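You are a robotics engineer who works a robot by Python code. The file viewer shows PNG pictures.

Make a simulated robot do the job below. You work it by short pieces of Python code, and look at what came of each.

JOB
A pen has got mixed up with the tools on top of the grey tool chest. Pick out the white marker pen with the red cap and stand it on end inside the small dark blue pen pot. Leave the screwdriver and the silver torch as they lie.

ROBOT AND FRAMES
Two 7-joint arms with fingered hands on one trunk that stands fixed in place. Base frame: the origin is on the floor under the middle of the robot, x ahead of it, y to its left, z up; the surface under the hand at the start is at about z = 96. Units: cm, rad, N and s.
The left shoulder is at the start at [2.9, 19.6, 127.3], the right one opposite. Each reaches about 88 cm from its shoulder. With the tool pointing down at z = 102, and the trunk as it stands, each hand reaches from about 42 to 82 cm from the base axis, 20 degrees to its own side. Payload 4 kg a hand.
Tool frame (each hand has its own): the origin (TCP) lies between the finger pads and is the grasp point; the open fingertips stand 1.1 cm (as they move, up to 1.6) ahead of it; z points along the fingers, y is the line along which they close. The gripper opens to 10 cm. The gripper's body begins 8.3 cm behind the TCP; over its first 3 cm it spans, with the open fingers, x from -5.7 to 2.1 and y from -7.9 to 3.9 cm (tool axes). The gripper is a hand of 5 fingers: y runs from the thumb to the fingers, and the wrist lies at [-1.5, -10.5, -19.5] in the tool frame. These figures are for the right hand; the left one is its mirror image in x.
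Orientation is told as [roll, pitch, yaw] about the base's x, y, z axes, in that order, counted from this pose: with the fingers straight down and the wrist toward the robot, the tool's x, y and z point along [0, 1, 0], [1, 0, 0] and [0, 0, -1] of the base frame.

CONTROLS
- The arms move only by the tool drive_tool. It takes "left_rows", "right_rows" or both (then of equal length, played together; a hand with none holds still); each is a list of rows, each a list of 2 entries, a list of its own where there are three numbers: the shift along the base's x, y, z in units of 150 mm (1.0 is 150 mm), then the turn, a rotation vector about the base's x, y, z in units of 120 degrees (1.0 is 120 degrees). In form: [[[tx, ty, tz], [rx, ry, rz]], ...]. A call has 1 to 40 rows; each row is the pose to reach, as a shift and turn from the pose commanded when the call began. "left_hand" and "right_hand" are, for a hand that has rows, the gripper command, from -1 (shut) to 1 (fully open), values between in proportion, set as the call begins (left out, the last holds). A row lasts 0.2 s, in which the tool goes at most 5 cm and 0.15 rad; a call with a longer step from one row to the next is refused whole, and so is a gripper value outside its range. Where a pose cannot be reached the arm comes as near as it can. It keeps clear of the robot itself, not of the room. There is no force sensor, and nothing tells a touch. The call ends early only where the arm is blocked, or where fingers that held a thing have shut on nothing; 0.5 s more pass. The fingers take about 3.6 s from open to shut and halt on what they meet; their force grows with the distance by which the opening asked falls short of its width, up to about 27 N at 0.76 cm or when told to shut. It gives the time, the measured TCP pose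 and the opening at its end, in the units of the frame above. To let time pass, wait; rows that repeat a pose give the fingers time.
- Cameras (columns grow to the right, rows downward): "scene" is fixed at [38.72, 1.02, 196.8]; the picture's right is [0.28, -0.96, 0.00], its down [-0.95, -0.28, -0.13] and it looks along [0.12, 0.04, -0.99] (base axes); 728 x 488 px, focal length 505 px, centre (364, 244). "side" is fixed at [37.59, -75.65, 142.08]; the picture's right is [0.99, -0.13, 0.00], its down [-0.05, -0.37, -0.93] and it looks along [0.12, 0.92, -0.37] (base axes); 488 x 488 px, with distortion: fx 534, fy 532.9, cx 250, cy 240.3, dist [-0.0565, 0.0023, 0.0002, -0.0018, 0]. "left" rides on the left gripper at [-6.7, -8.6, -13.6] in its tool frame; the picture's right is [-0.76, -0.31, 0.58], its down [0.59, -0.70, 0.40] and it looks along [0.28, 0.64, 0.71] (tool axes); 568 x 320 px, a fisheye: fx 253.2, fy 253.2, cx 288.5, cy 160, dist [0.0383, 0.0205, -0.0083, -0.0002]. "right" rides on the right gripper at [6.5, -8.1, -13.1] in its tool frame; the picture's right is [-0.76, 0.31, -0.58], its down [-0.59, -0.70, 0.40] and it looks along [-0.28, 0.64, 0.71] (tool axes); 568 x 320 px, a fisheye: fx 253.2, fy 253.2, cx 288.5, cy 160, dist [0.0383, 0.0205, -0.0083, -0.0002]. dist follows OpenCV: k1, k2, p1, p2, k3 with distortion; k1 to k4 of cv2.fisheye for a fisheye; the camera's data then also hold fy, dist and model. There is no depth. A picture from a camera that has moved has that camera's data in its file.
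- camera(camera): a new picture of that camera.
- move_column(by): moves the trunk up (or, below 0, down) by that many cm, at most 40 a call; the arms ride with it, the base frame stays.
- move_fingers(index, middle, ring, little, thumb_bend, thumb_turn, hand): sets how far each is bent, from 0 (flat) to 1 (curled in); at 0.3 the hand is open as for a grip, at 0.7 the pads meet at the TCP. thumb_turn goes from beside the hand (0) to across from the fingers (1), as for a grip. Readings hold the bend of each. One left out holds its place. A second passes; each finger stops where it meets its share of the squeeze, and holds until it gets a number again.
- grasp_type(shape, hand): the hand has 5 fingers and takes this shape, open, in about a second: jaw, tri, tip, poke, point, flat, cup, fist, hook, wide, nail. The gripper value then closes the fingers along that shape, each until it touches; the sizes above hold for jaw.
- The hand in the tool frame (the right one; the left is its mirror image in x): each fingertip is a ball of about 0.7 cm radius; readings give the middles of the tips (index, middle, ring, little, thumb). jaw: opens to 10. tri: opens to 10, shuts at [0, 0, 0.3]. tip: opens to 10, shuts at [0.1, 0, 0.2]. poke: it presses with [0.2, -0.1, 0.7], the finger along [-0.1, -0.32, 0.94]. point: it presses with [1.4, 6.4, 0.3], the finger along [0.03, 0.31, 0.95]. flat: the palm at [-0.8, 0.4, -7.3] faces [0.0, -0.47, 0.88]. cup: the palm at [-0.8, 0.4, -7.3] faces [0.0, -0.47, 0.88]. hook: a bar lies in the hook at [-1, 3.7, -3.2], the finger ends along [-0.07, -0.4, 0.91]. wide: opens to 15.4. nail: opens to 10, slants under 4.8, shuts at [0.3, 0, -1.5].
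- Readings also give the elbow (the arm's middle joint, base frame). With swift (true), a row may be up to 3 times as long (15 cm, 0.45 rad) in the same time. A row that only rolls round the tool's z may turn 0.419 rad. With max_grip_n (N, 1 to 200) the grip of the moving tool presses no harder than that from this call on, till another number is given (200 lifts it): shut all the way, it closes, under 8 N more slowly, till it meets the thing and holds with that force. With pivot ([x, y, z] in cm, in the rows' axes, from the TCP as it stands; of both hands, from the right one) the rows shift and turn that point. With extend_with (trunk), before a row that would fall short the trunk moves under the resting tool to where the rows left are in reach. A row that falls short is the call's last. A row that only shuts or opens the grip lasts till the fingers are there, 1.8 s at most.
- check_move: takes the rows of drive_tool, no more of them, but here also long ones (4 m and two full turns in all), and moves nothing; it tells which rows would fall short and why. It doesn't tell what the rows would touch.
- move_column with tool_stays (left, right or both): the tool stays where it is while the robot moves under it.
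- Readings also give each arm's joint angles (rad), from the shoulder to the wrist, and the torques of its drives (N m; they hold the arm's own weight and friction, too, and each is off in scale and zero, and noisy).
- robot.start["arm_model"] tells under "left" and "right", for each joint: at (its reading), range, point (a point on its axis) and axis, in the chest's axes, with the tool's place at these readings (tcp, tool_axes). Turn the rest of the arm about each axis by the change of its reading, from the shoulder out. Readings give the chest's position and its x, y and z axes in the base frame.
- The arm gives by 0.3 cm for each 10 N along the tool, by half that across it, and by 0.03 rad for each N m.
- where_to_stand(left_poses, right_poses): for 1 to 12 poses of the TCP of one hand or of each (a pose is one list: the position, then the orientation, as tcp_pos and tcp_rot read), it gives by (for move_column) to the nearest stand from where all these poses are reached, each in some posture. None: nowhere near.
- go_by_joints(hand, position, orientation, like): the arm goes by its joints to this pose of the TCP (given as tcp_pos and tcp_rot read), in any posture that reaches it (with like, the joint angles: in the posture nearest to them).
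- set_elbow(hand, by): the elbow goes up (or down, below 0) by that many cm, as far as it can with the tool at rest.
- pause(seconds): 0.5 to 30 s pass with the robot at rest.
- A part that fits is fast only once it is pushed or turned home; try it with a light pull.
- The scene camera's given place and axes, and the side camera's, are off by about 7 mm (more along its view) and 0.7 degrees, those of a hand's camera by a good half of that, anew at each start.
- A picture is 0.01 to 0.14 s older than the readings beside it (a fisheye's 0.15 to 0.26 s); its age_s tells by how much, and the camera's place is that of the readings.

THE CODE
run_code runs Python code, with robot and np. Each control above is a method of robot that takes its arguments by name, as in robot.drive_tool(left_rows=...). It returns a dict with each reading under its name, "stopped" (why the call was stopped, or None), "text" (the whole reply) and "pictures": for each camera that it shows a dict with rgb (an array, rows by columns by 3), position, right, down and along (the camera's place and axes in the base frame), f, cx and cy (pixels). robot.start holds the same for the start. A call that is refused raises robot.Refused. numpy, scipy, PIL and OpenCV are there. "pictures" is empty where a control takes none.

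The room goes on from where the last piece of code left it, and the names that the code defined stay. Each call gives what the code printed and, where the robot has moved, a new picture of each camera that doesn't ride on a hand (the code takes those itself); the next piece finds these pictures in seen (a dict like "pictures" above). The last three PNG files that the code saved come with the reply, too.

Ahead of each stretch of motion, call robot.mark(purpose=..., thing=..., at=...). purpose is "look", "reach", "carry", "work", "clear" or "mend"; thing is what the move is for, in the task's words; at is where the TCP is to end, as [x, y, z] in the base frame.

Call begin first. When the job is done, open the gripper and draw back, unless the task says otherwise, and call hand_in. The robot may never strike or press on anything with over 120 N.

Request:
begin()

```text
The code runs in /workdir/runs/start0.
time_s: 0.0
left_tcp_pos: [43.37, 23.85, 128.18]
left_tcp_rot: [0.002, 0.001, 0.0]
left_finger_gap: 9.98
left_shape: jaw
left_bend: [0.3, 0.3, 0.3, 0.3, 0.3, 0.98]
left_fingertips: [[-0.61, 5.51, -0.03], [0.97, 5.69, 0.38], [2.76, 5.79, -0.03], [4.31, 5.35, -2.06], [-0.02, -5.76, 0.31]]
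left_joint angles: [1.396, 0.946, -0.581, 2.159, 1.295, -2.011, 0.913]
left_joint torques: [12.8, 2.42, 6.48, -1.13, -0.64, 0.57, 0.07]
left_elbow: [24.29, 46.59, 125.31]
right_tcp_pos: [47.71, -18.02, 126.55]
right_tcp_rot: [0.0, 0.001, 0.001]
right_finger_gap: 9.99
right_shape: jaw
right_bend: [0.3, 0.3, 0.3, 0.3, 0.3, 0.98]
right_fingertips: [[0.65, 5.48, -0.04], [-1.13, 5.73, 0.38], [-2.75, 5.66, 0.02], [-4.34, 5.32, -2.13], [-0.02, -5.74, 0.34]]
right_joint angles: [1.412, 0.759, -0.695, 2.072, 1.138, -2.011, 0.953]
right_joint torques: [16.67, 1.27, 8.05, 0.19, -0.36, 0.7, 0.03]
right_elbow: [29.08, -41.52, 124.89]
trunk travel left (down, up): [-47.0, 27.6]
chest position: [0.97, -0.1, 127.38]
chest axes: [[0.9996, -0.0001, -0.0297], [0.0001, 1.0, 0.0], [0.0297, 0.0, 0.9996]]
at 0 s; pictures: scene, side
```

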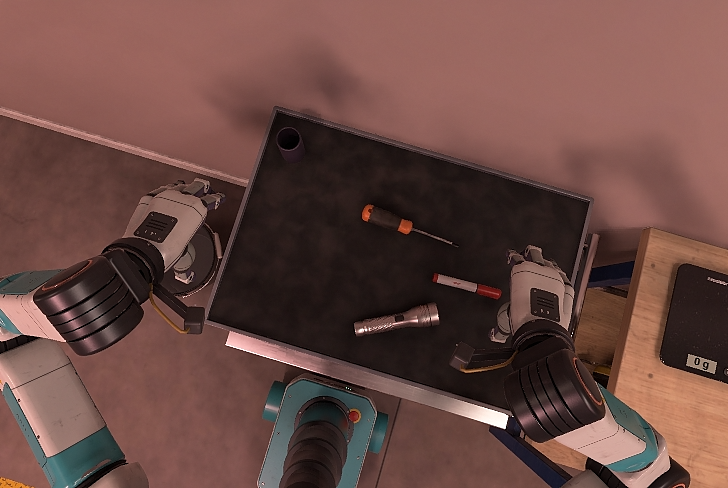

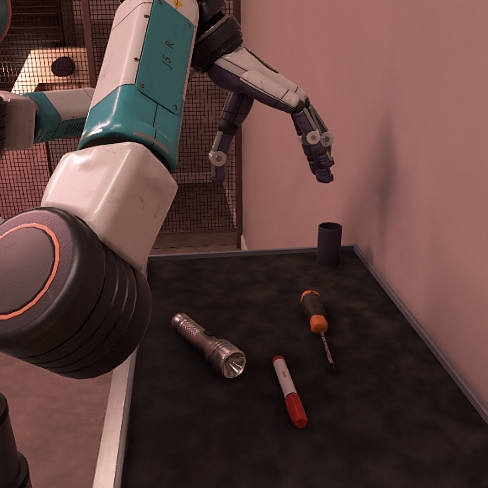

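```python
import numpy as np, cv2
from PIL import Image
print(robot.start.keys())
print(robot.start['arm_model'])
P={}
for c in ['scene','side','left','right']:
    r=robot.camera(camera=c)
    p=r['pictures'][c]; P[c]=p
    print(c,{k:v for k,v in p.items() if k!='rgb'})
def crop(p,box,s,name,g=0.6):
    im=p['rgb'][box[1]:box[3],box[0]:box[2]].astype(float)/255
    im=(im**g*255).astype(np.uint8)
    im=cv2.resize(im,None,fx=s,fy=s,interpolation=cv2.INTER_CUBIC)
    Image.fromarray(im).save(name)
crop(P['scene'],(340,190,530,350),6,'a.png')
crop(P['side'],(160,210,380,440),5,'b.png')
Image.fromarray(np.vstack([P['left']['rgb'],P['right']['rgb']])).resize((1136,1280)).save('c.png')
```

```text
dict_keys(['stopped', 'text', 'time_s', 'left_tcp_pos', 'left_tcp_rot', 'left_finger_gap', 'left_shape', 'left_bend', 'left_fingertips', 'left_joint angles', 'left_joint torques', 'left_elbow', 'right_tcp_pos', 'right_tcp_rot', 'right_finger_gap', 'right_shape', 'right_bend', 'right_fingertips', 'right_joint angles', 'right_joint torques', 'right_elbow', 'trunk travel left (down, up)', 'chest position', 'chest axes', 'pictures', 'arm_model'])
{'left': {'at': [1.39557, 0.94527, -0.58085, 2.15827, 1.29503, -2.0101, 0.91211], 'range': [[-1.15192, 2.96706], [-0.40143, 2.56563], [-2.56563, 2.56563], [0.03491, 2.51327], [-2.86234, 2.86234], [-2.00713, 2.00713], [-3.00197, 3.00197]], 'point': [[1.95, 12.52, 0.03], [1.95, 19.62, 0.03], [7.88, 27.96, -1.02], [23.51, 46.46, -1.19], [27.64, 40.71, 6.67], [31.22, 25.26, 21.26], [34.66, 25.27, 16.97]], 'axis': [[0.0, -1.0, 0.0], [0.1739, 0.0, 0.9848], [-0.5766, -0.8107, 0.1018], [0.572, -0.4894, -0.6583], [-0.1661, 0.7168, -0.6772], [-0.6172, -0.6112, -0.4955], [-0.6255, -0.001, 0.7803]], 'slides': [False, False, False, False, False, False, False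], 'tcp': [42.31, 23.79, 2.09], 'tool_axes': [[0.0003, 1.0, 0.0015], [0.9996, -0.0003, 0.0299], [0.0299, 0.0015, -0.9996]]}, 'right': {'at': [1.41267, 0.75887, -0.69482, 2.07205, 1.13813, -2.0101, 0.95312], 'range': [[-1.15192, 2.96706], [-0.40143, 2.56563], [-2.56563, 2.56563], [0.03491, 2.51327], [-2.86234, 2.86234], [-2.00713, 2.00713], [-3.00197, 3.00197]], 'point': [[1.95, -12.52, 0.03], [1.95, -19.62, 0.03], [9.33, -26.71, -1.15], [28.23, -41.82, -1.79], [32.41, -35.5, 5.6], [35.49, -19.6, 19.81], [38.93, -19.6, 15.52]], 'axis': [[0.0, -1.0, 0.0], [-0.1571, 0.0, -0.9876], [0.7167, -0.688, -0.114], [-0.4214, -0.5575, 0.7153], [0.1429, 0.7381, 0.6594], [0.6363, -0.5788, 0.51], [0.6254, -0.0001, -0.7803]], 'slides': [False, False, False, False, False, False, False], 'tcp': [46.58, -18.1, 0.63], 'tool_axes': [[-0.0003, 1.0, -0.0003], [0.9996, 0.0003, 0.0298], [0.0298, -0.0003, -0.9996]]}}
scene {'position': array([ 38.72,   1.02, 196.8 ]), 'right': array([ 0.2849, -0.9586,  0.    ]), 'down': array([-0.9504, -0.2824, -0.1303]), 'along': array([ 0.1249,  0.0371, -0.9915]), 'f': 504.6, 'cx': 364.0, 'cy': 244.0, 'age_s': 0.101}
side {'position': array([ 37.59, -75.65, 142.08]), 'right': array([ 0.9914, -0.1311,  0.    ]), 'down': array([-0.0486, -0.3678, -0.9286]), 'along': array([ 0.1218,  0.9206, -0.371 ]), 'f': 534.0, 'cx': 250.0, 'cy': 240.3, 'fy': 532.9, 'dist': array([-0.0565,  0.0023,  0.0002, -0.0018,  0.    ]), 'model': 'radial', 'age_s': 0.115}
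left {'position': array([ 34.82,  17.14, 141.74]), 'right': array([-0.3073, -0.7563, -0.5774]), 'down': array([-0.7024,  0.5898, -0.3985]), 'along': array([ 0.642 ,  0.2832, -0.7125]), 'f': 253.2, 'cx': 288.5, 'cy': 160.0, 'fy': 253.2, 'dist': array([ 0.0383,  0.0205, -0.0083, -0.0002]), 'model': 'fisheye', 'age_s': 0.216}
right {'position': array([ 39.5 , -11.69, 139.81]), 'right': array([ 0.3077, -0.7578,  0.5754]), 'down': array([-0.7042, -0.588 , -0.3979]), 'along': array([ 0.6399, -0.2828, -0.7146]), 'f': 253.2, 'cx': 288.5, 'cy': 160.0, 'fy': 253.2, 'dist': array([ 0.0383,  0.0205, -0.0083, -0.0002]), 'model': 'fisheye', 'age_s': 0.244}
at 0 s; pictures: a.png, b.png, c.png
```

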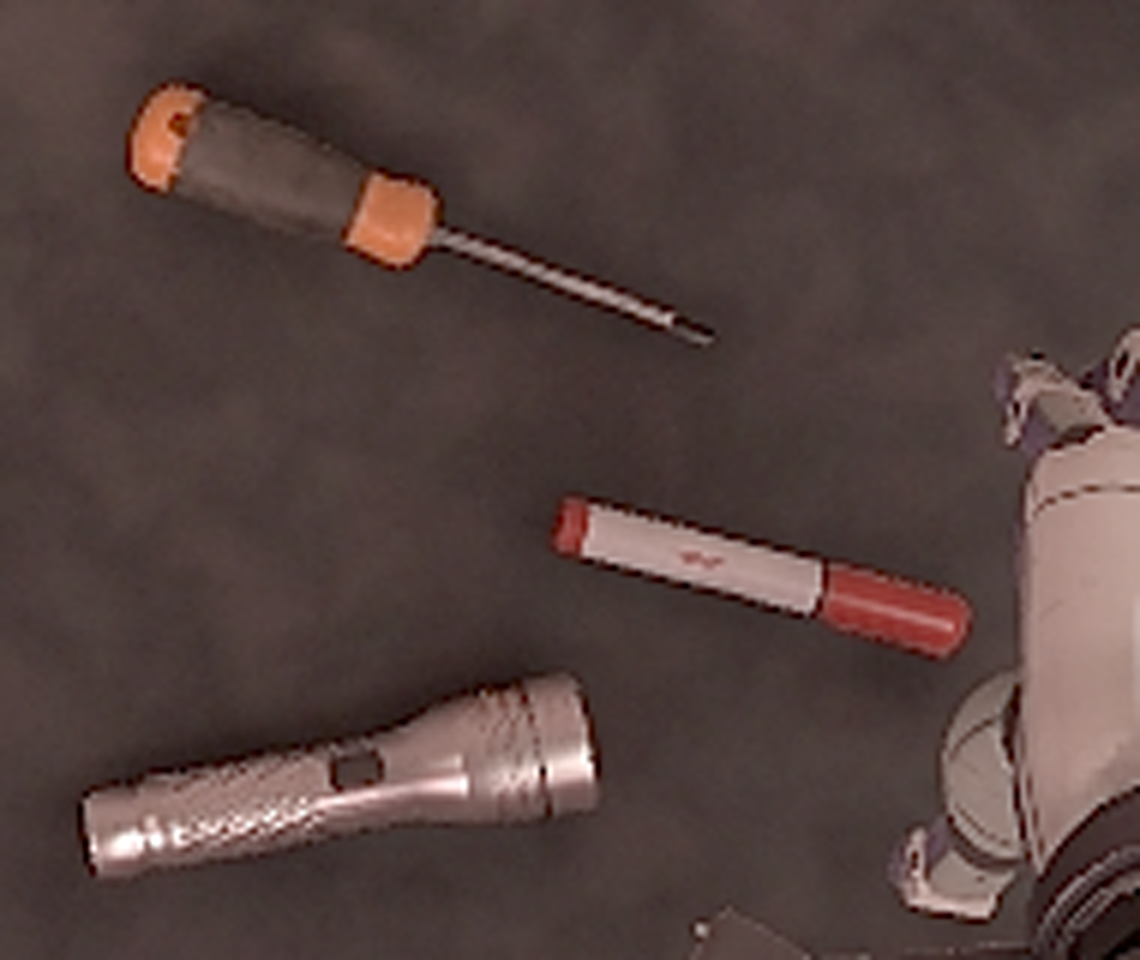

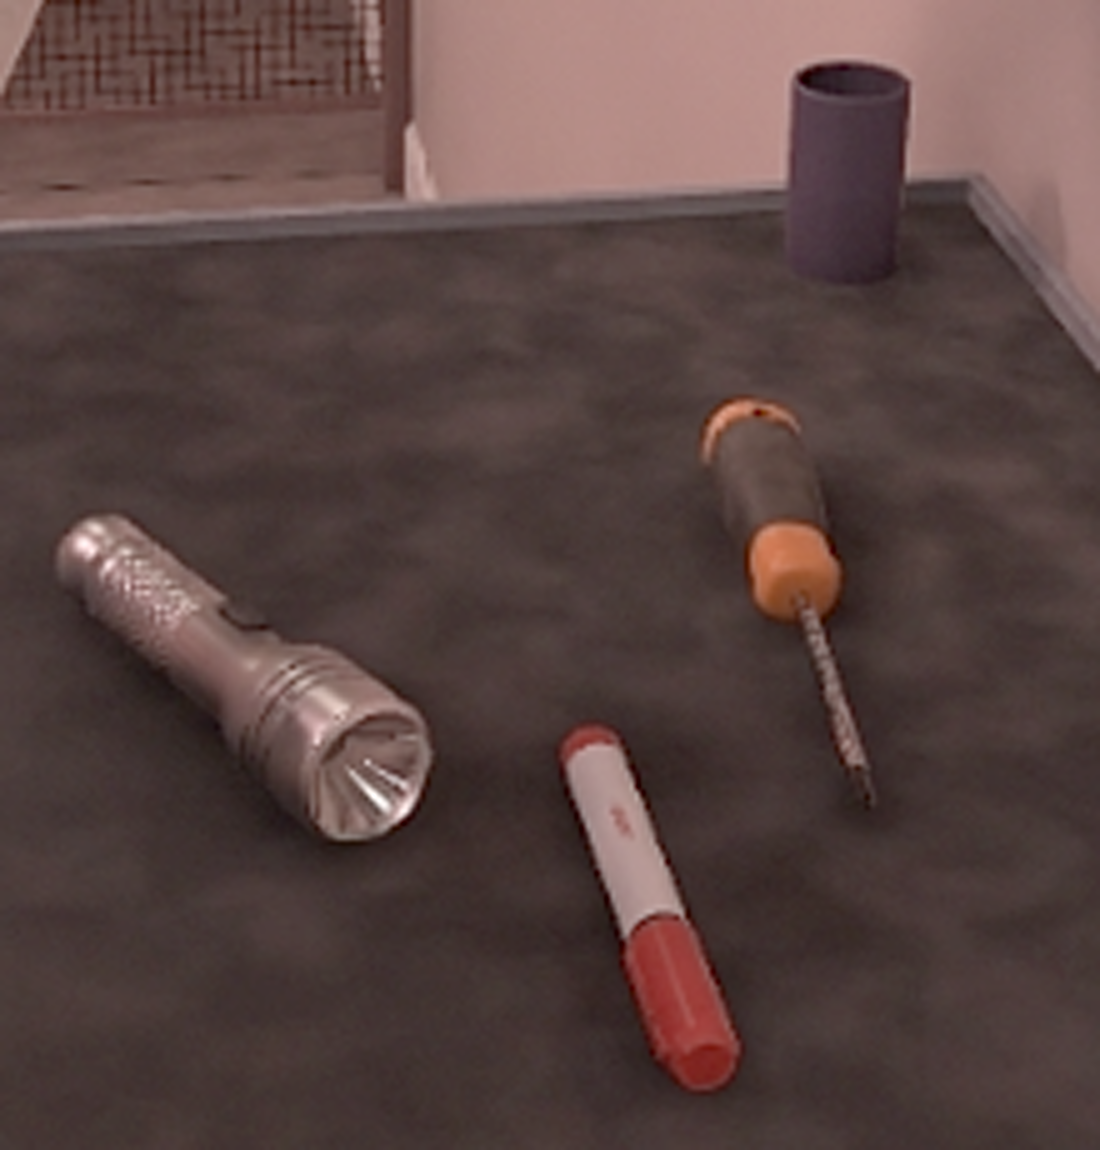

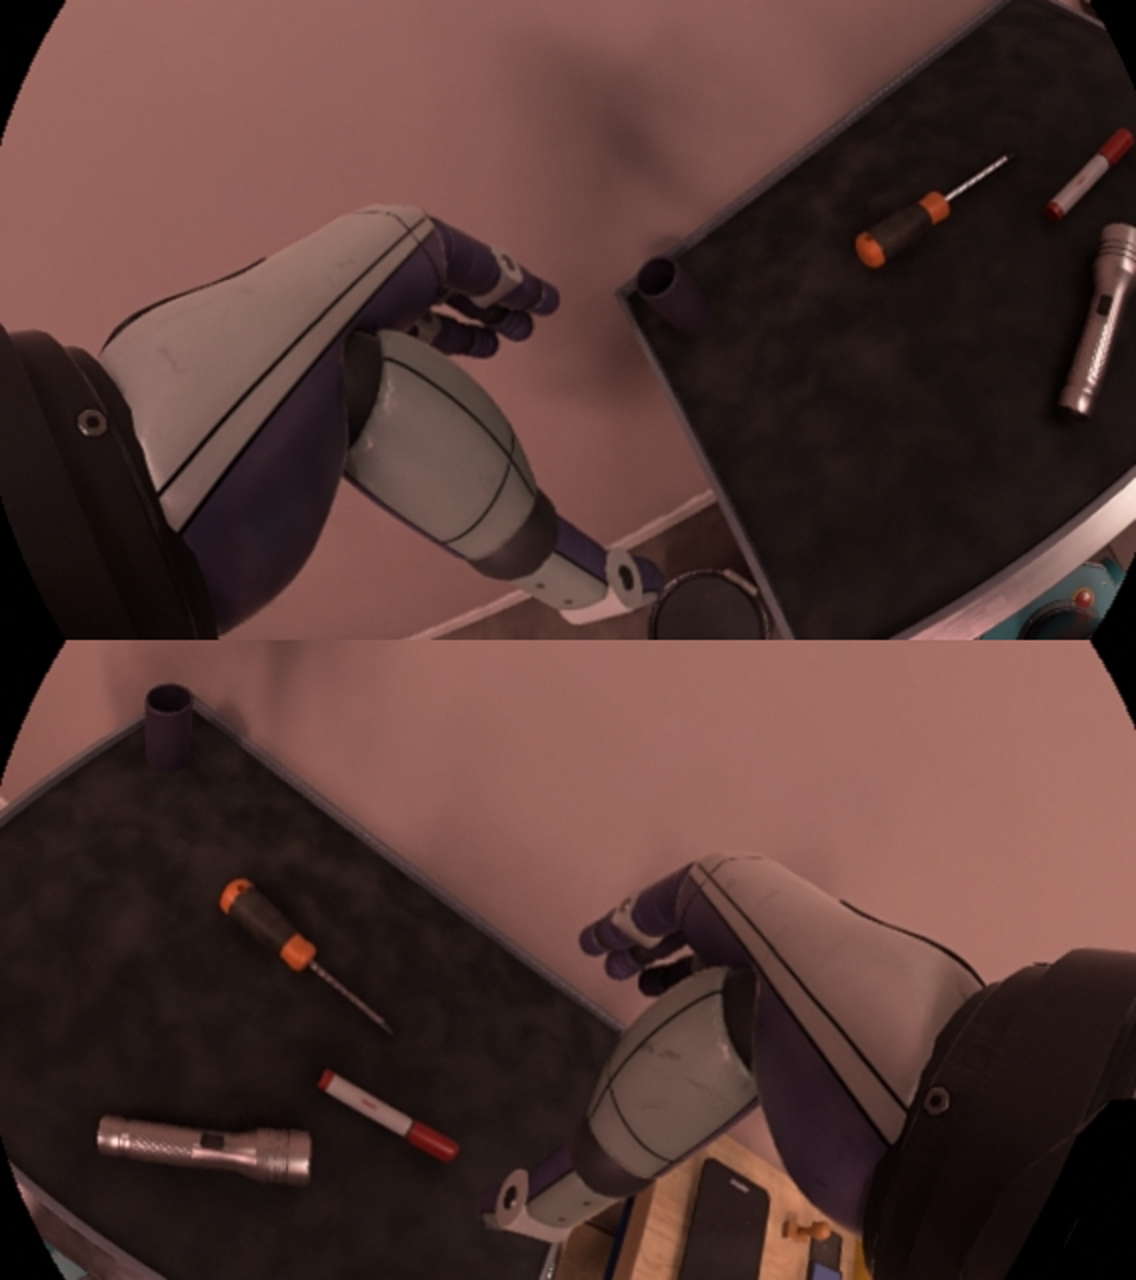

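```python
def KD(p):
    K=np.array([[p['f'],0,p['cx']],[0,p.get('fy',p['f']),p['cy']],[0,0,1.]])
    return K,np.array(p.get('dist',np.zeros(5)),float)
def ray(p,u,v):
    K,D=KD(p); pt=np.array([[[u,v]]],float)
    if p.get('model')=='fisheye': n=cv2.fisheye.undistortPoints(pt,K,D)[0,0]
    else: n=cv2.undistortPoints(pt,K,D)[0,0]
    d=n[0]*p['right']+n[1]*p['down']+p['along']
    return np.array(p['position'],float),d/np.linalg.norm(d)
def proj(p,X):
    X=np.atleast_2d(np.array(X,float)); K,D=KD(p)
    C=(X-p['position'])@np.array([p['right'],p['down'],p['along']]).T
    if p.get('model')=='fisheye':
        r=np.hypot(C[:,0],C[:,1]); th=np.arctan2(r,C[:,2])
        td=th*(1+D[0]*th**2+D[1]*th**4+D[2]*th**6+D[3]*th**8)
        return np.c_[K[0,0]*td*C[:,0]/r+K[0,2],K[1,1]*td*C[:,1]/r+K[1,2]]
    return cv2.projectPoints(C,np.zeros(3),np.zeros(3),K,D)[0][:,0]
def onz(p,u,v,z):
    o,d=ray(p,u,v); return o+d*(z-o[2])/d[2]
def tri(obs):
    A=np.zeros((3,3));b=np.zeros(3);rs=[]
    for p,u,v in obs:
        o,d=ray(p,u,v);M=np.eye(3)-np.outer(d,d);A+=M;b+=M@o;rs.append((o,M))
    X=np.linalg.solve(A,b)
    return X.round(2),[round(float(np.linalg.norm(M@(X-o))),2) for o,M in rs]
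S,D_,L,R_=P['scene'],P['side'],P['left'],P['right']
sa=lambda u,v:(S,340+u/6-.5,190+v/6-.5)
sb=lambda u,v:(D_,160+u/5-.5,210+v/5-.5)
sl=lambda u,v:(L,u/2-.5,v/2-.5)
sr=lambda u,v:(R_,u/2-.5,(v-640)/2-.5)
obs={'tail':[sa(556,522),sb(588,745),sl(1050,215),sr(321,1077)],
'cap':[sa(968,630),sb(707,1065),sl(1129,133),sr(457,1153)],
'sdtip':[sa(713,341),sb(872,805),sl(1016,153),sr(392,1032)],
'torch':[sa(592,738),sb(372,778),sl(1120,228),sr(310,1157)],
'pot':[(S,288,138),sb(851,80),sl(657,277),sr(169,698)],
'corner':[(S,275,107),sb(978,175),sl(616,292)]}
for k,o in obs.items():
    print(k,tri(o),[onz(*a,97).round(1) for a in o])
crop(S,(255,95,325,175),10,'a.png',0.5)
crop(L,(295,110,375,180),10,'b.png',0.5)
crop(R_,(50,10,130,80),10,'c.png',0.5)
```

```text
tail (array([ 49.81, -11.06,  97.27]), [1.39, 0.32, 0.09, 1.08]) [array([ 48.9, -10. ,  97. ]), array([ 50.2, -10.7,  97. ]), array([ 50. , -11.3,  97. ]), array([ 50.5, -12. ,  97. ])]
cap (array([ 50.25, -24.75,  97.44]), [1.28, 0.44, 0.28, 0.88]) [array([ 49.4, -23.9,  97. ]), array([ 50.7, -24.7,  97. ]), array([ 50.3, -25.5,  97. ]), array([ 51.2, -25.4,  97. ])]
sdtip (array([ 57.12, -14.42,  96.89]), [1.31, 0.6, 0.19, 0.72]) [array([ 56.2, -13.4,  97. ]), array([ 57.7, -14.7,  97. ]), array([ 57.1, -14.6,  97. ]), array([ 57.5, -15. ,  97. ])]
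torch (array([ 43.54, -13.76,  98.82]), [1.5, 0.19, 0.58, 0.96]) [array([ 42.5, -13. ,  97. ]), array([ 43.8, -11.5,  97. ]), array([ 44.5, -15.4,  97. ]), array([ 44.4, -14.6,  97. ])]
pot (array([ 66.63,  22.88, 104.07]), [1.53, 0.74, 0.35, 1.47]) [array([67.9, 25.9, 97. ]), array([73. , 43.4, 97. ]), array([73. , 23.7, 97. ]), array([71.6, 27.4, 97. ])]
corner (array([74.19, 29.42, 97.61]), [1.34, 0.72, 0.76]) [array([73.4, 30.5, 97. ]), array([75.4, 30.6, 97. ]), array([75.1, 28.9, 97. ])]
at 0 s; pictures: a.png, b.png, c.png
```

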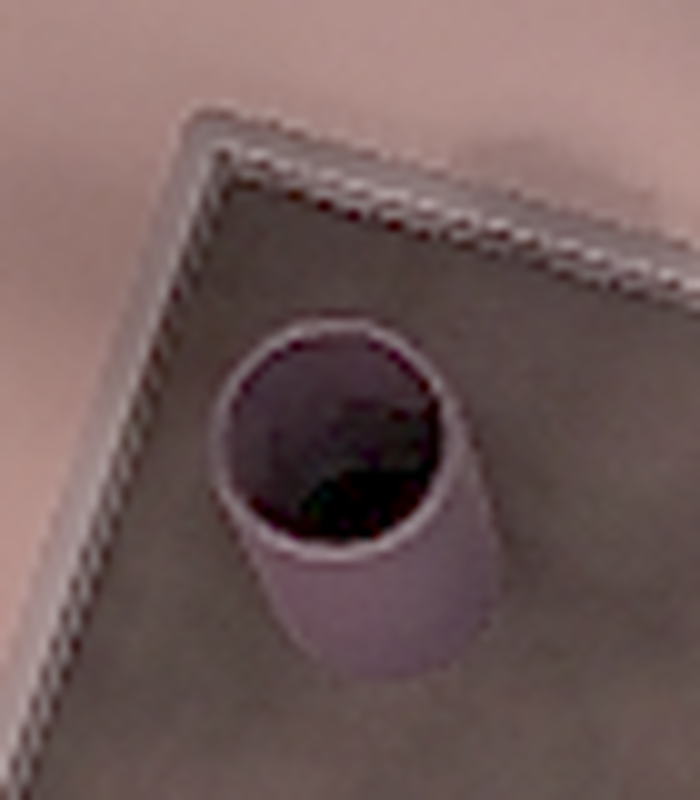

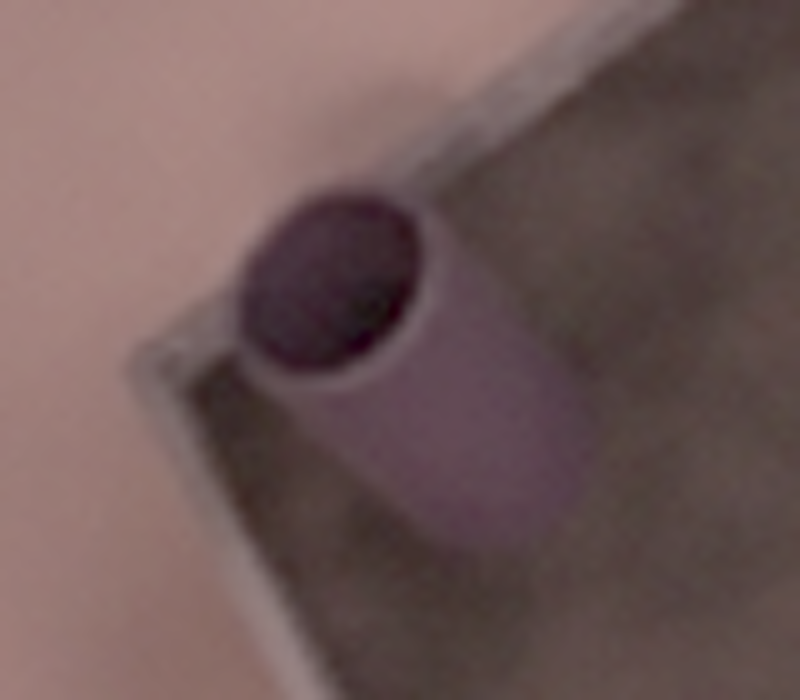

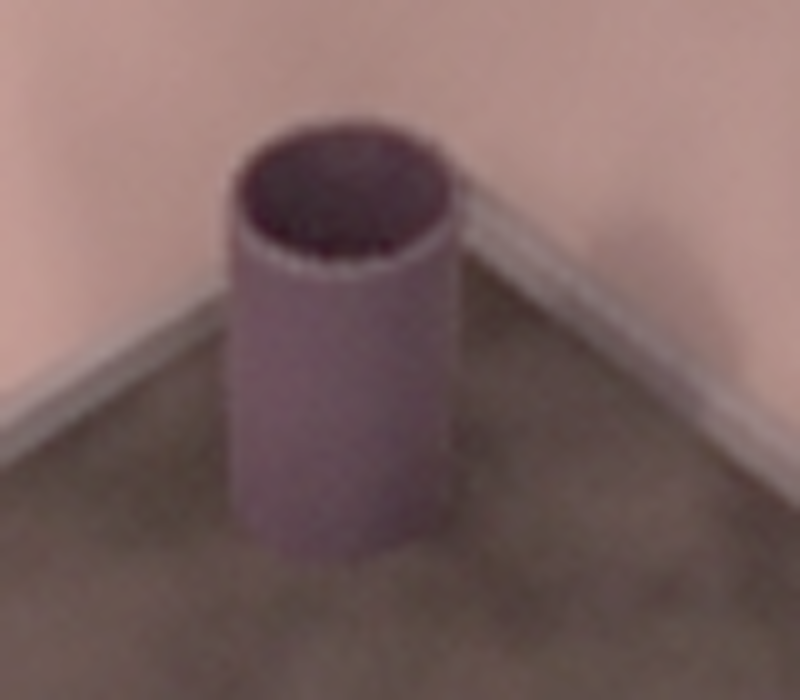

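```python
from scipy.spatial.transform import Rotation as Rot
for z in (0,7): print('wall',onz(S,0,114 if z==0 else 107,z).round(1),onz(S,245,186 if z==0 else 180,z).round(1))
print('torch', onz(*sa(578,675),98.5)+[1,-1,0], onz(*sa(598,803),98.5)+[1,-1,0])
R0=np.array([[0,1,0],[1,0,0],[0,0,-1.]]).T
cmd={'p':np.array(robot.start['right_tcp_pos'],float),'R':Rot.from_euler('xyz',robot.start['right_tcp_rot'])}
def row(p,R): return [list(map(float,(np.array(p)-cmd['p'])/15)),list(map(float,(R*cmd['R'].inv()).as_rotvec()/np.radians(120)))]
E=lambda r,p,y:Rot.from_euler('xyz',[r,p,y])
for yaw in (0,-0.2,-0.4):
    rows=[row([50,-15,104],E(0,0,0.03)),row([50,-15,97.6],E(0,0,0.03)),row([50,-15,108],E(0,0,0.03)),row([58,3,117],E(1.0,0,yaw/2)),row([66.6,22.9,117],E(np.pi/2,0,yaw)),row([66.6,22.9,107],E(np.pi/2,0,yaw))]
    print(yaw,robot.check_move(right_rows=rows)['text'])
```

```text
wall [ 72.5 165.7   0. ] [72.4 60.6  0. ]
wall [ 73.9 160.9   7. ] [73.4 59.2  7. ]
torch [ 45.21048316 -12.85482755  98.5       ] [ 41.46042073 -14.55957181  98.5       ]
0 every row is in reach
right fingertips at the last pose, as now bent (base frame): [[71.9, 22.8, 107.6], [72.1, 23.2, 105.9], [72.1, 22.8, 104.2], [71.7, 20.7, 102.7], [60.6, 23.1, 107.0]]
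-0.2 every row is in reach
right fingertips at the last pose, as now bent (base frame): [[71.8, 21.7, 107.6], [72.1, 22.1, 105.9], [72.0, 21.7, 104.2], [71.2, 19.7, 102.7], [60.8, 24.3, 107.0]]
-0.4 every row is in reach
right fingertips at the last pose, as now bent (base frame): [[71.5, 20.7, 107.6], [71.8, 21.0, 105.9], [71.6, 20.6, 104.2], [70.5, 18.8, 102.7], [61.2, 25.4, 107.0]]
at 0 s; pictures: scene, side
```

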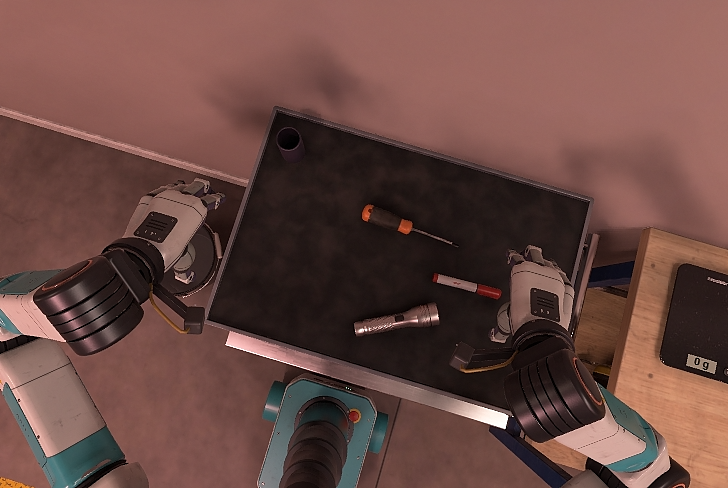

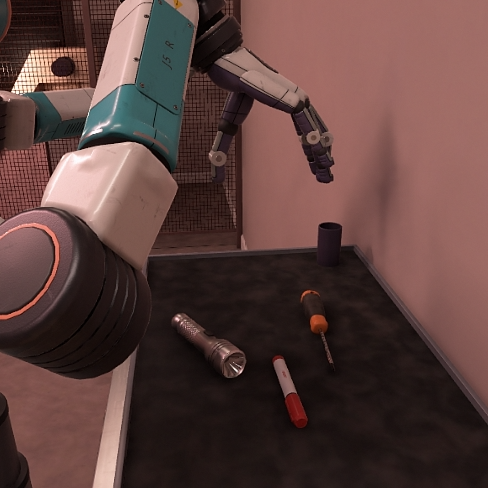

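```python
def line(p,R,n):
    p=np.array(p,float); rv=(R*cmd['R'].inv()).as_rotvec(); out=[]
    for i in range(1,n+1):
        t=i/n; s=t*t*(3-2*t)
        out.append((cmd['p']+s*(p-cmd['p']),Rot.from_rotvec(s*rv)*cmd['R']))
    return out
def play(poses,**kw):
    r=robot.drive_tool(right_rows=[row(p,R) for p,R in poses],**kw)
    cmd['p'],cmd['R']=np.array(poses[-1][0],float),poses[-1][1]
    show(r); return r
def show(r):
    print('stopped',r['stopped'])
    for k in r:
        if k.startswith('right_') or k in('time_s','chest position','left_tcp_pos'): print(k,r[k])
def snap(c): return robot.camera(camera=c)['pictures'][c]
robot.mark(purpose='reach',thing='white marker pen with the red cap',at=[50.1,-15.0,97.7])
r=robot.grasp_type(shape='tri',hand='right'); show(r)
r=play(line([50.1,-15.0,104],E(0,0,0.035),12),right_hand=-0.2)
r1=r; H1=snap('right'); L1=snap('left')
crop(H1,(0,0,568,320),2.5,'a.png',0.7)
crop(L1,(408,0,568,200),5,'b.png',0.7)
```

```text
stopped None
time_s 0.9
left_tcp_pos [43.37, 23.86, 128.19]
right_tcp_pos [47.7, -18.02, 126.55]
right_tcp_rot [0.0, 0.001, 0.001]
right_finger_gap 9.98
right_shape tri
right_bend [0.31, 0.3, 0.9, 0.91, 0.29, 0.98]
right_fingertips [[0.86, 5.52, 0.01], [-0.88, 5.68, 0.41], [-2.39, -1.51, -3.43], [-3.48, -1.41, -4.17], [-0.02, -5.74, 0.34]]
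right_joint angles [1.412, 0.759, -0.695, 2.072, 1.138, -2.011, 0.953]
right_joint torques [16.81, 1.25, 7.42, 0.43, -0.41, 0.6, 0.02]
right_elbow [29.08, -41.52, 124.89]
chest position [0.97, -0.1, 127.38]
stopped None
time_s 3.8
left_tcp_pos [43.38, 23.83, 128.2]
right_tcp_pos [49.99, -15.09, 103.92]
right_tcp_rot [-0.001, -0.003, 0.037]
right_finger_gap 4.03
right_shape tri
right_bend [0.54, 0.54, 0.94, 0.96, 0.54, 1.0]
right_fingertips [[0.88, 2.61, 0.44], [-0.92, 2.72, 0.41], [-2.4, -1.62, -4.1], [-3.38, -1.62, -4.9], [0.0, -2.85, 0.33]]
right_joint angles [1.1, 0.881, -1.101, 2.149, 0.764, -1.499, 1.082]
right_joint torques [15.65, 2.59, 9.06, 2.55, -0.54, 0.66, 0.02]
right_elbow [24.44, -44.34, 116.97]
chest position [0.96, -0.11, 127.37]
at 4 s; pictures: scene, side, a.png, b.png
```

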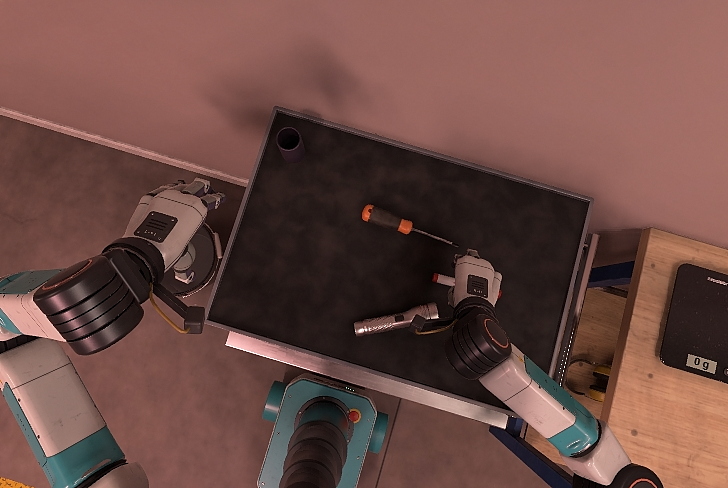

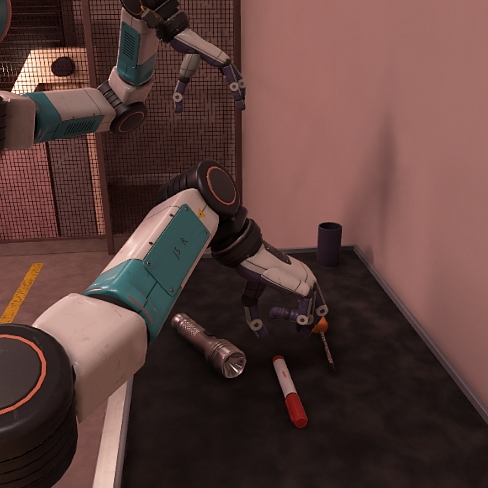

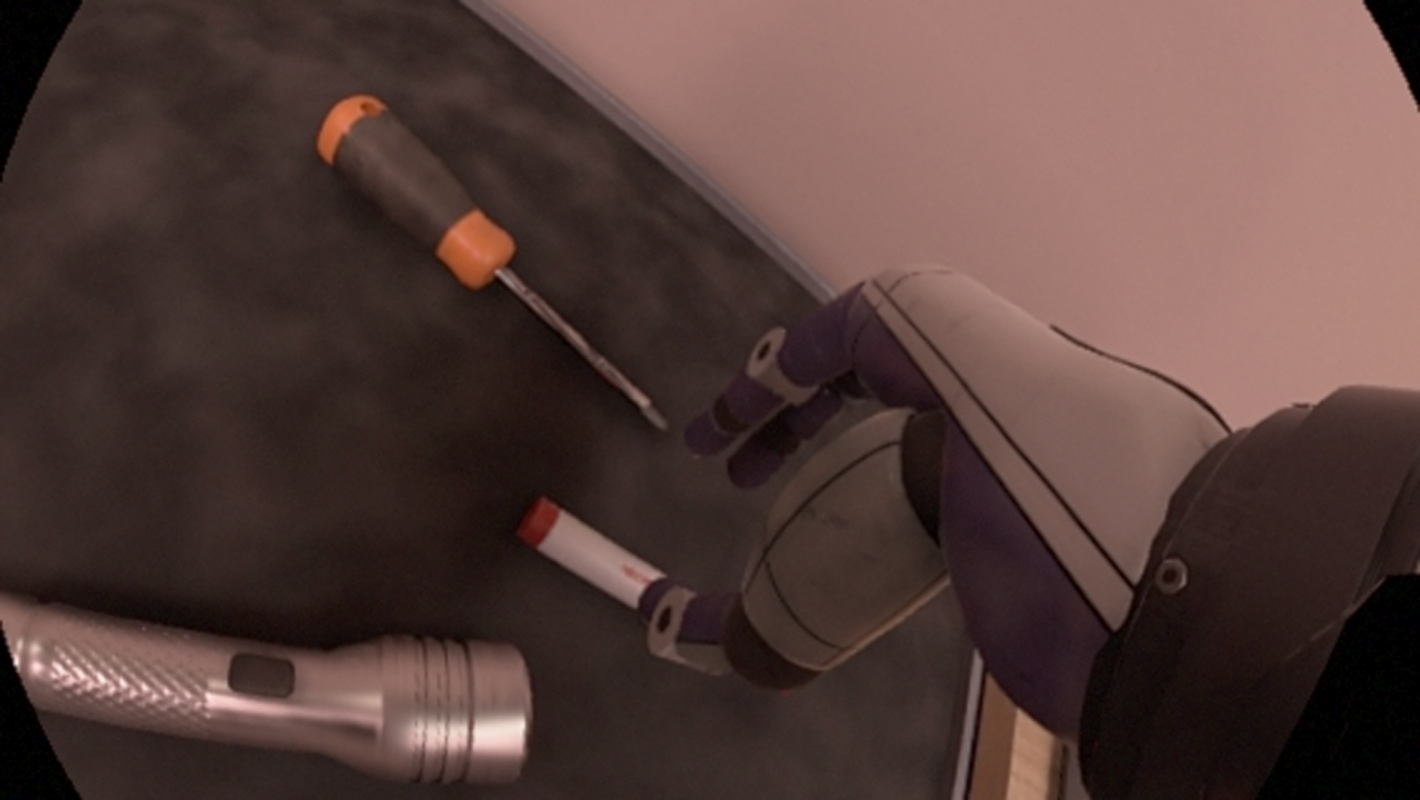

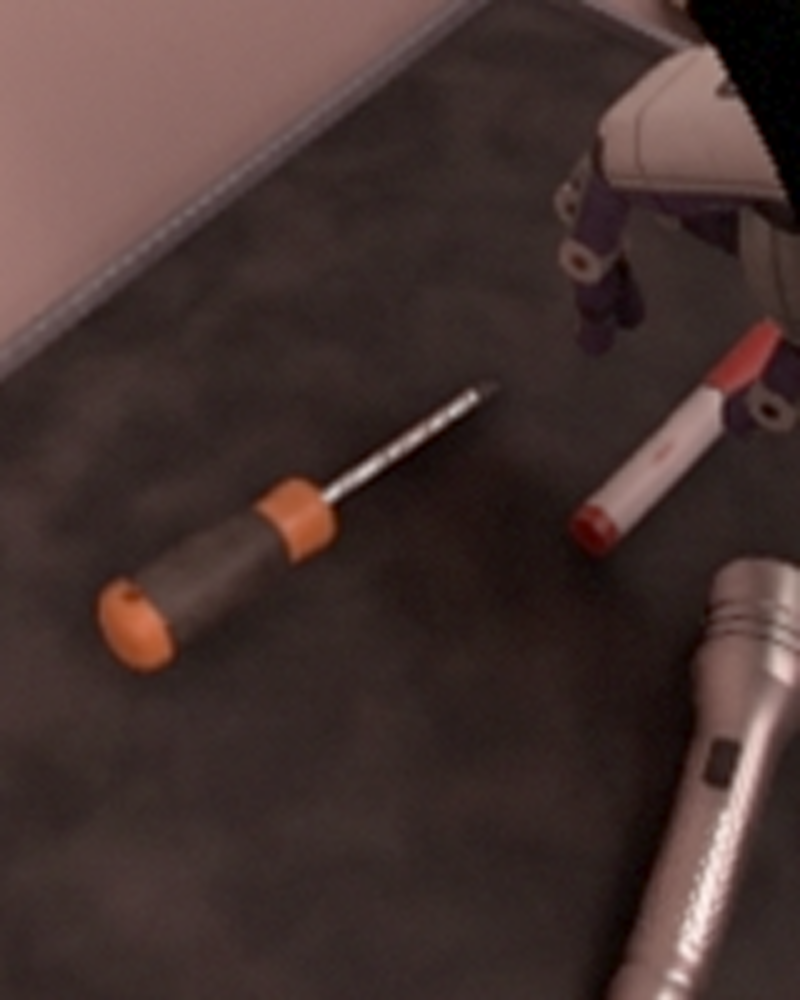

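```python
def tips(r,h='right'):
    Rm=Rot.from_euler('xyz',r[h+'_tcp_rot']).as_matrix()@R0
    return np.array(r[h+'_tcp_pos'])+np.array(r[h+'_fingertips'])@Rm.T
def avg(c,n=5):
    ps=[snap(c) for _ in range(n)]; p=dict(ps[0]); p['rgb']=np.mean([q['rgb'] for q in ps],0); return p
def cropm(p,box,s,pts=(),g=0.55):
    im=p['rgb'][box[1]:box[3],box[0]:box[2]].astype(float)/255
    im=(im**g*255).astype(np.uint8)
    im=cv2.resize(im,None,fx=s,fy=s,interpolation=cv2.INTER_CUBIC)
    for u,v in pts: cv2.circle(im,(int((u+.5-box[0])*s),int((v+.5-box[1])*s)),2,(0,255,0),-1)
    return im
H1=avg('right');L1=avg('left');D1=avg('side');S1=avg('scene')
T=tips(r1);TL=tips(r1,'left')
Image.fromarray(cropm(H1,(190,130,330,280),8,proj(H1,T))).save('a.png')
Image.fromarray(np.vstack([cropm(D1,(150,60,280,130),8,proj(D1,TL)),cropm(D1,(220,300,350,440),8,proj(D1,T))])).save('b.png')
Image.fromarray(cropm(L1,(478,40,568,130),10,proj(L1,T))).save('c.png')
```

```text
at 4 s; pictures: a.png, b.png, c.png
```

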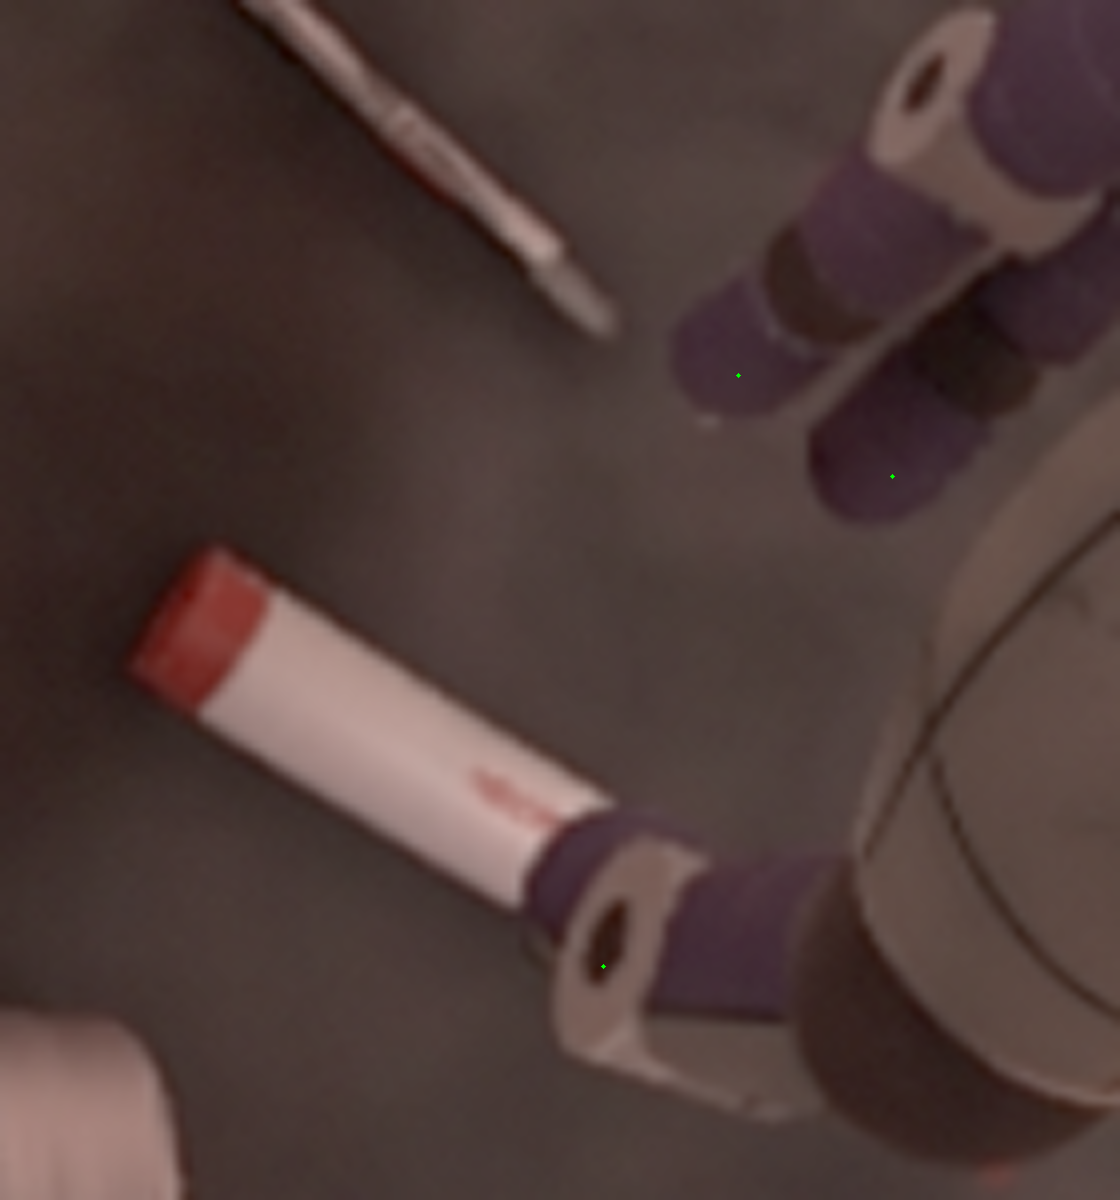

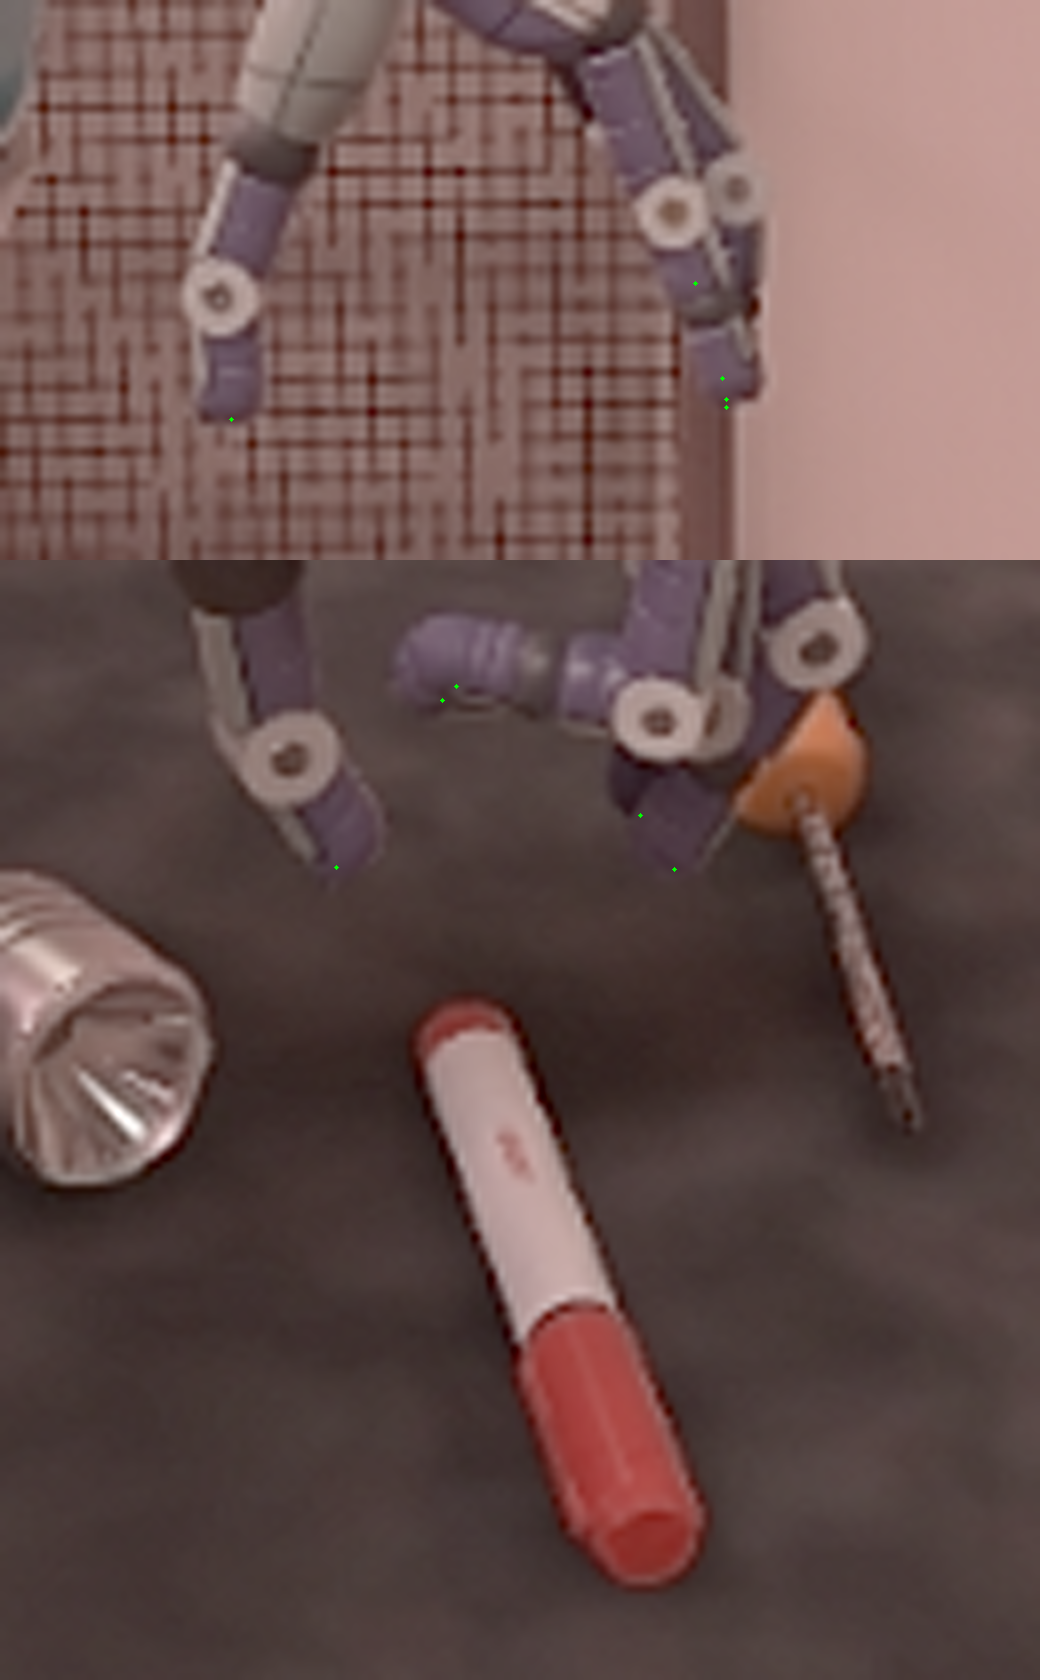

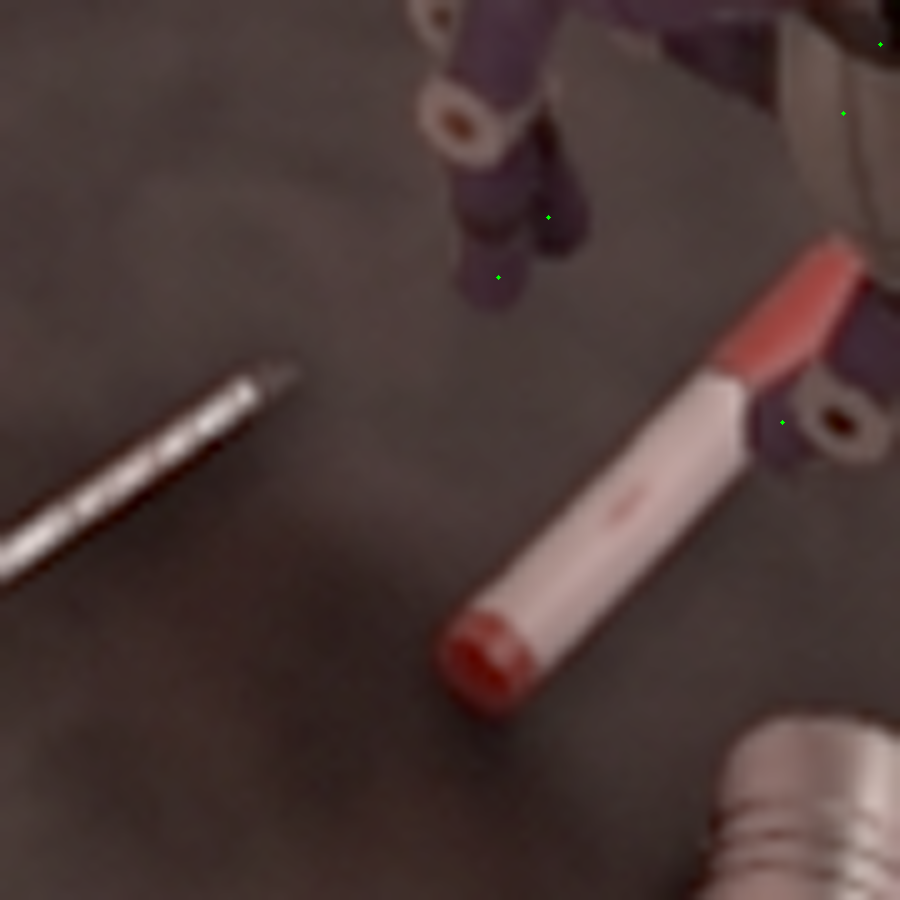

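```python
from scipy.optimize import least_squares
def pc(box,s,u,v): return (box[0]+u/s-.5,box[1]+v/s-.5)
O=[] # (camname,pic,pointname or xyz,u,v,sigma)
names={id(S):'scene',id(D_):'side',id(L):'left',id(R_):'right'}
obs['pot']=[(S,*pc((255,95),10,335,438)),sb(851,81),(L,*pc((295,110),10,335,285)),(R_,*pc((50,10),10,346,195))]
obs['potbase']=[(S,*pc((255,95),10,388,570)),sb(840,258),(L,*pc((295,110),10,507,455)),(R_,*pc((50,10),10,336,485))]
obs['corner']=[(S,*pc((255,95),10,198,112)),sb(980,175),(L,*pc((295,110),10,130,355))]
obs['tail'][2]=(L1,*pc((478,40),10,483,668)); obs['tail'][1]=(D1,*pc((220,300),8,466,1050-560))
obs['cap'][1]=(D1,*pc((220,300),8,652,1545-560))
obs['sdtip'][2]=(L1,*pc((478,40),10,298,368))
for k,o in obs.items():
    for p,u,v in o: O.append((names.get(id(p),'left' if p is L1 else 'side'),p,k,u,v,1.0 if k in('potbase','torch','corner','cap') else 0.6))
h=lambda u,v:pc((190,130),8,u,v)
O+=[('right',H1,'tail',*h(175,607),0.8),('right',H1,'sdtip',*h(612,331),0.8),('right',H1,T[0],*h(738,350),1.5),('right',H1,T[1],*h(872,460),1.5),
('left',L1,T[0],*pc((478,40),10,492,278),.8),('left',L1,T[1],*pc((478,40),10,555,222),.8),('left',L1,T[4],*pc((478,40),10,783,435),1.2),
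('side',D1,T[4],*pc((220,300),8,345,845-560),1),('side',D1,T[1],*pc((220,300),8,672,838-560),1),('side',D1,T[3],*pc((220,300),8,448,652-560),1.2),
('side',D1,TL[4],*pc((150,60),8,228,395),1),('side',D1,TL[1],*pc((150,60),8,730,375),1)]
cams=['scene','side','left','right']
def corr(p,c):
    q=dict(p); M=np.array([p['right'],p['down'],p['along']]).T
    q['position']=p['position']+M@c[:3]; M2=M@Rot.from_rotvec(c[3:]).as_matrix()
    q['right'],q['down'],q['along']=M2.T; return q
def BA(O):
    pn=sorted({o[2] for o in O if isinstance(o[2],str)})
    X0=[tri([(o[1],o[3],o[4]) for o in O if isinstance(o[2],str) and o[2]==k])[0] for k in pn]
    sig=np.array([[.6,.6,1,.01,.01,.01]]*2+[[.3,.3,.5,.006,.006,.006]]*2)
    def f(x):
        C=x[:24].reshape(4,6);X=x[24:].reshape(-1,3);res=[(C/sig).ravel()]
        for c,p,k,u,v,s in O:
            res.append((proj(corr(p,C[cams.index(c)]),X[pn.index(k)] if isinstance(k,str) else k)[0]-[u,v])/s)
        return np.concatenate(res)
    s=least_squares(f,np.r_[np.zeros(24),np.ravel(X0)],x_scale='jac')
    sd=np.sqrt(np.diag(np.linalg.inv(s.jac.T@s.jac)))[24:].reshape(-1,3)
    X=dict(zip(pn,s.x[24:].reshape(-1,3)));C=dict(zip(cams,s.x[:24].reshape(4,6)))
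    for k,d in zip(pn,sd): print(k,X[k].round(2),d.round(2))
    print('rms',np.sqrt(np.mean(s.fun[24:]**2)).round(2),'max',np.abs(s.fun[24:]).max().round(2))
    for c in cams: print(c,C[c].round(3))
    return X,C
X,C=BA(O)
```

```text
cap [ 50.47 -25.42  97.17] [0.11 0.14 0.17]
corner [74.62 28.83 96.96] [0.3  0.34 0.37]
pot [ 66.66  22.5  103.96] [0.19 0.24 0.22]
potbase [66.55 22.44 96.13] [0.24 0.28 0.32]
sdtip [ 57.41 -14.93  96.52] [0.1  0.09 0.13]
tail [ 50.04 -11.76  96.83] [0.09 0.09 0.13]
torch [ 43.65 -14.31  98.54] [0.11 0.12 0.17]
rms 0.67 max 2.23
scene [ 0.513 -0.207  0.713  0.004  0.014 -0.003]
side [ 0.451  0.22   0.463 -0.004 -0.005  0.005]
left [ 0.125  0.049  0.104 -0.003  0.002 -0.005]
right [ 0.04   0.105 -1.511  0.003  0.005  0.005]
at 4 s; pictures: none, as the robot has not moved
```

```python
robot.mark(purpose='reach',thing='white marker pen with the red cap',at=[50.2,-15.1,97.35])
r2=play(line([50.25,-15.08,97.38],E(0,0,0.032),7),right_hand=-0.34)
H2=avg('right');D2=avg('side')
T2=tips(r2)
Image.fromarray(cropm(H2,(130,120,370,320),5)).save('a.png')
Image.fromarray(cropm(D2,(220,300,350,440),8,proj(corr(D2,C['side']),T2))).save('b.png')
```

```text
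stopped None
time_s 5.5
left_tcp_pos [43.38, 23.84, 128.19]
right_tcp_pos [50.07, -15.37, 97.41]
right_tcp_rot [0.0, -0.001, 0.029]
right_finger_gap 3.3
right_shape tri
right_bend [0.57, 0.56, 0.94, 0.96, 0.57, 1.0]
right_fingertips [[0.83, 2.26, 0.35], [-0.91, 2.4, 0.42], [-2.29, -1.75, -4.13], [-3.38, -1.62, -4.9], [0.02, -2.45, 0.28]]
right_joint angles [0.979, 0.874, -1.154, 2.1, 0.621, -1.391, 1.107]
right_joint torques [15.36, 4.98, 9.89, 3.32, -0.45, 0.63, 0.04]
right_elbow [23.57, -44.1, 114.2]
chest position [0.97, -0.1, 127.37]
at 6 s; pictures: scene, side, a.png, b.png
```

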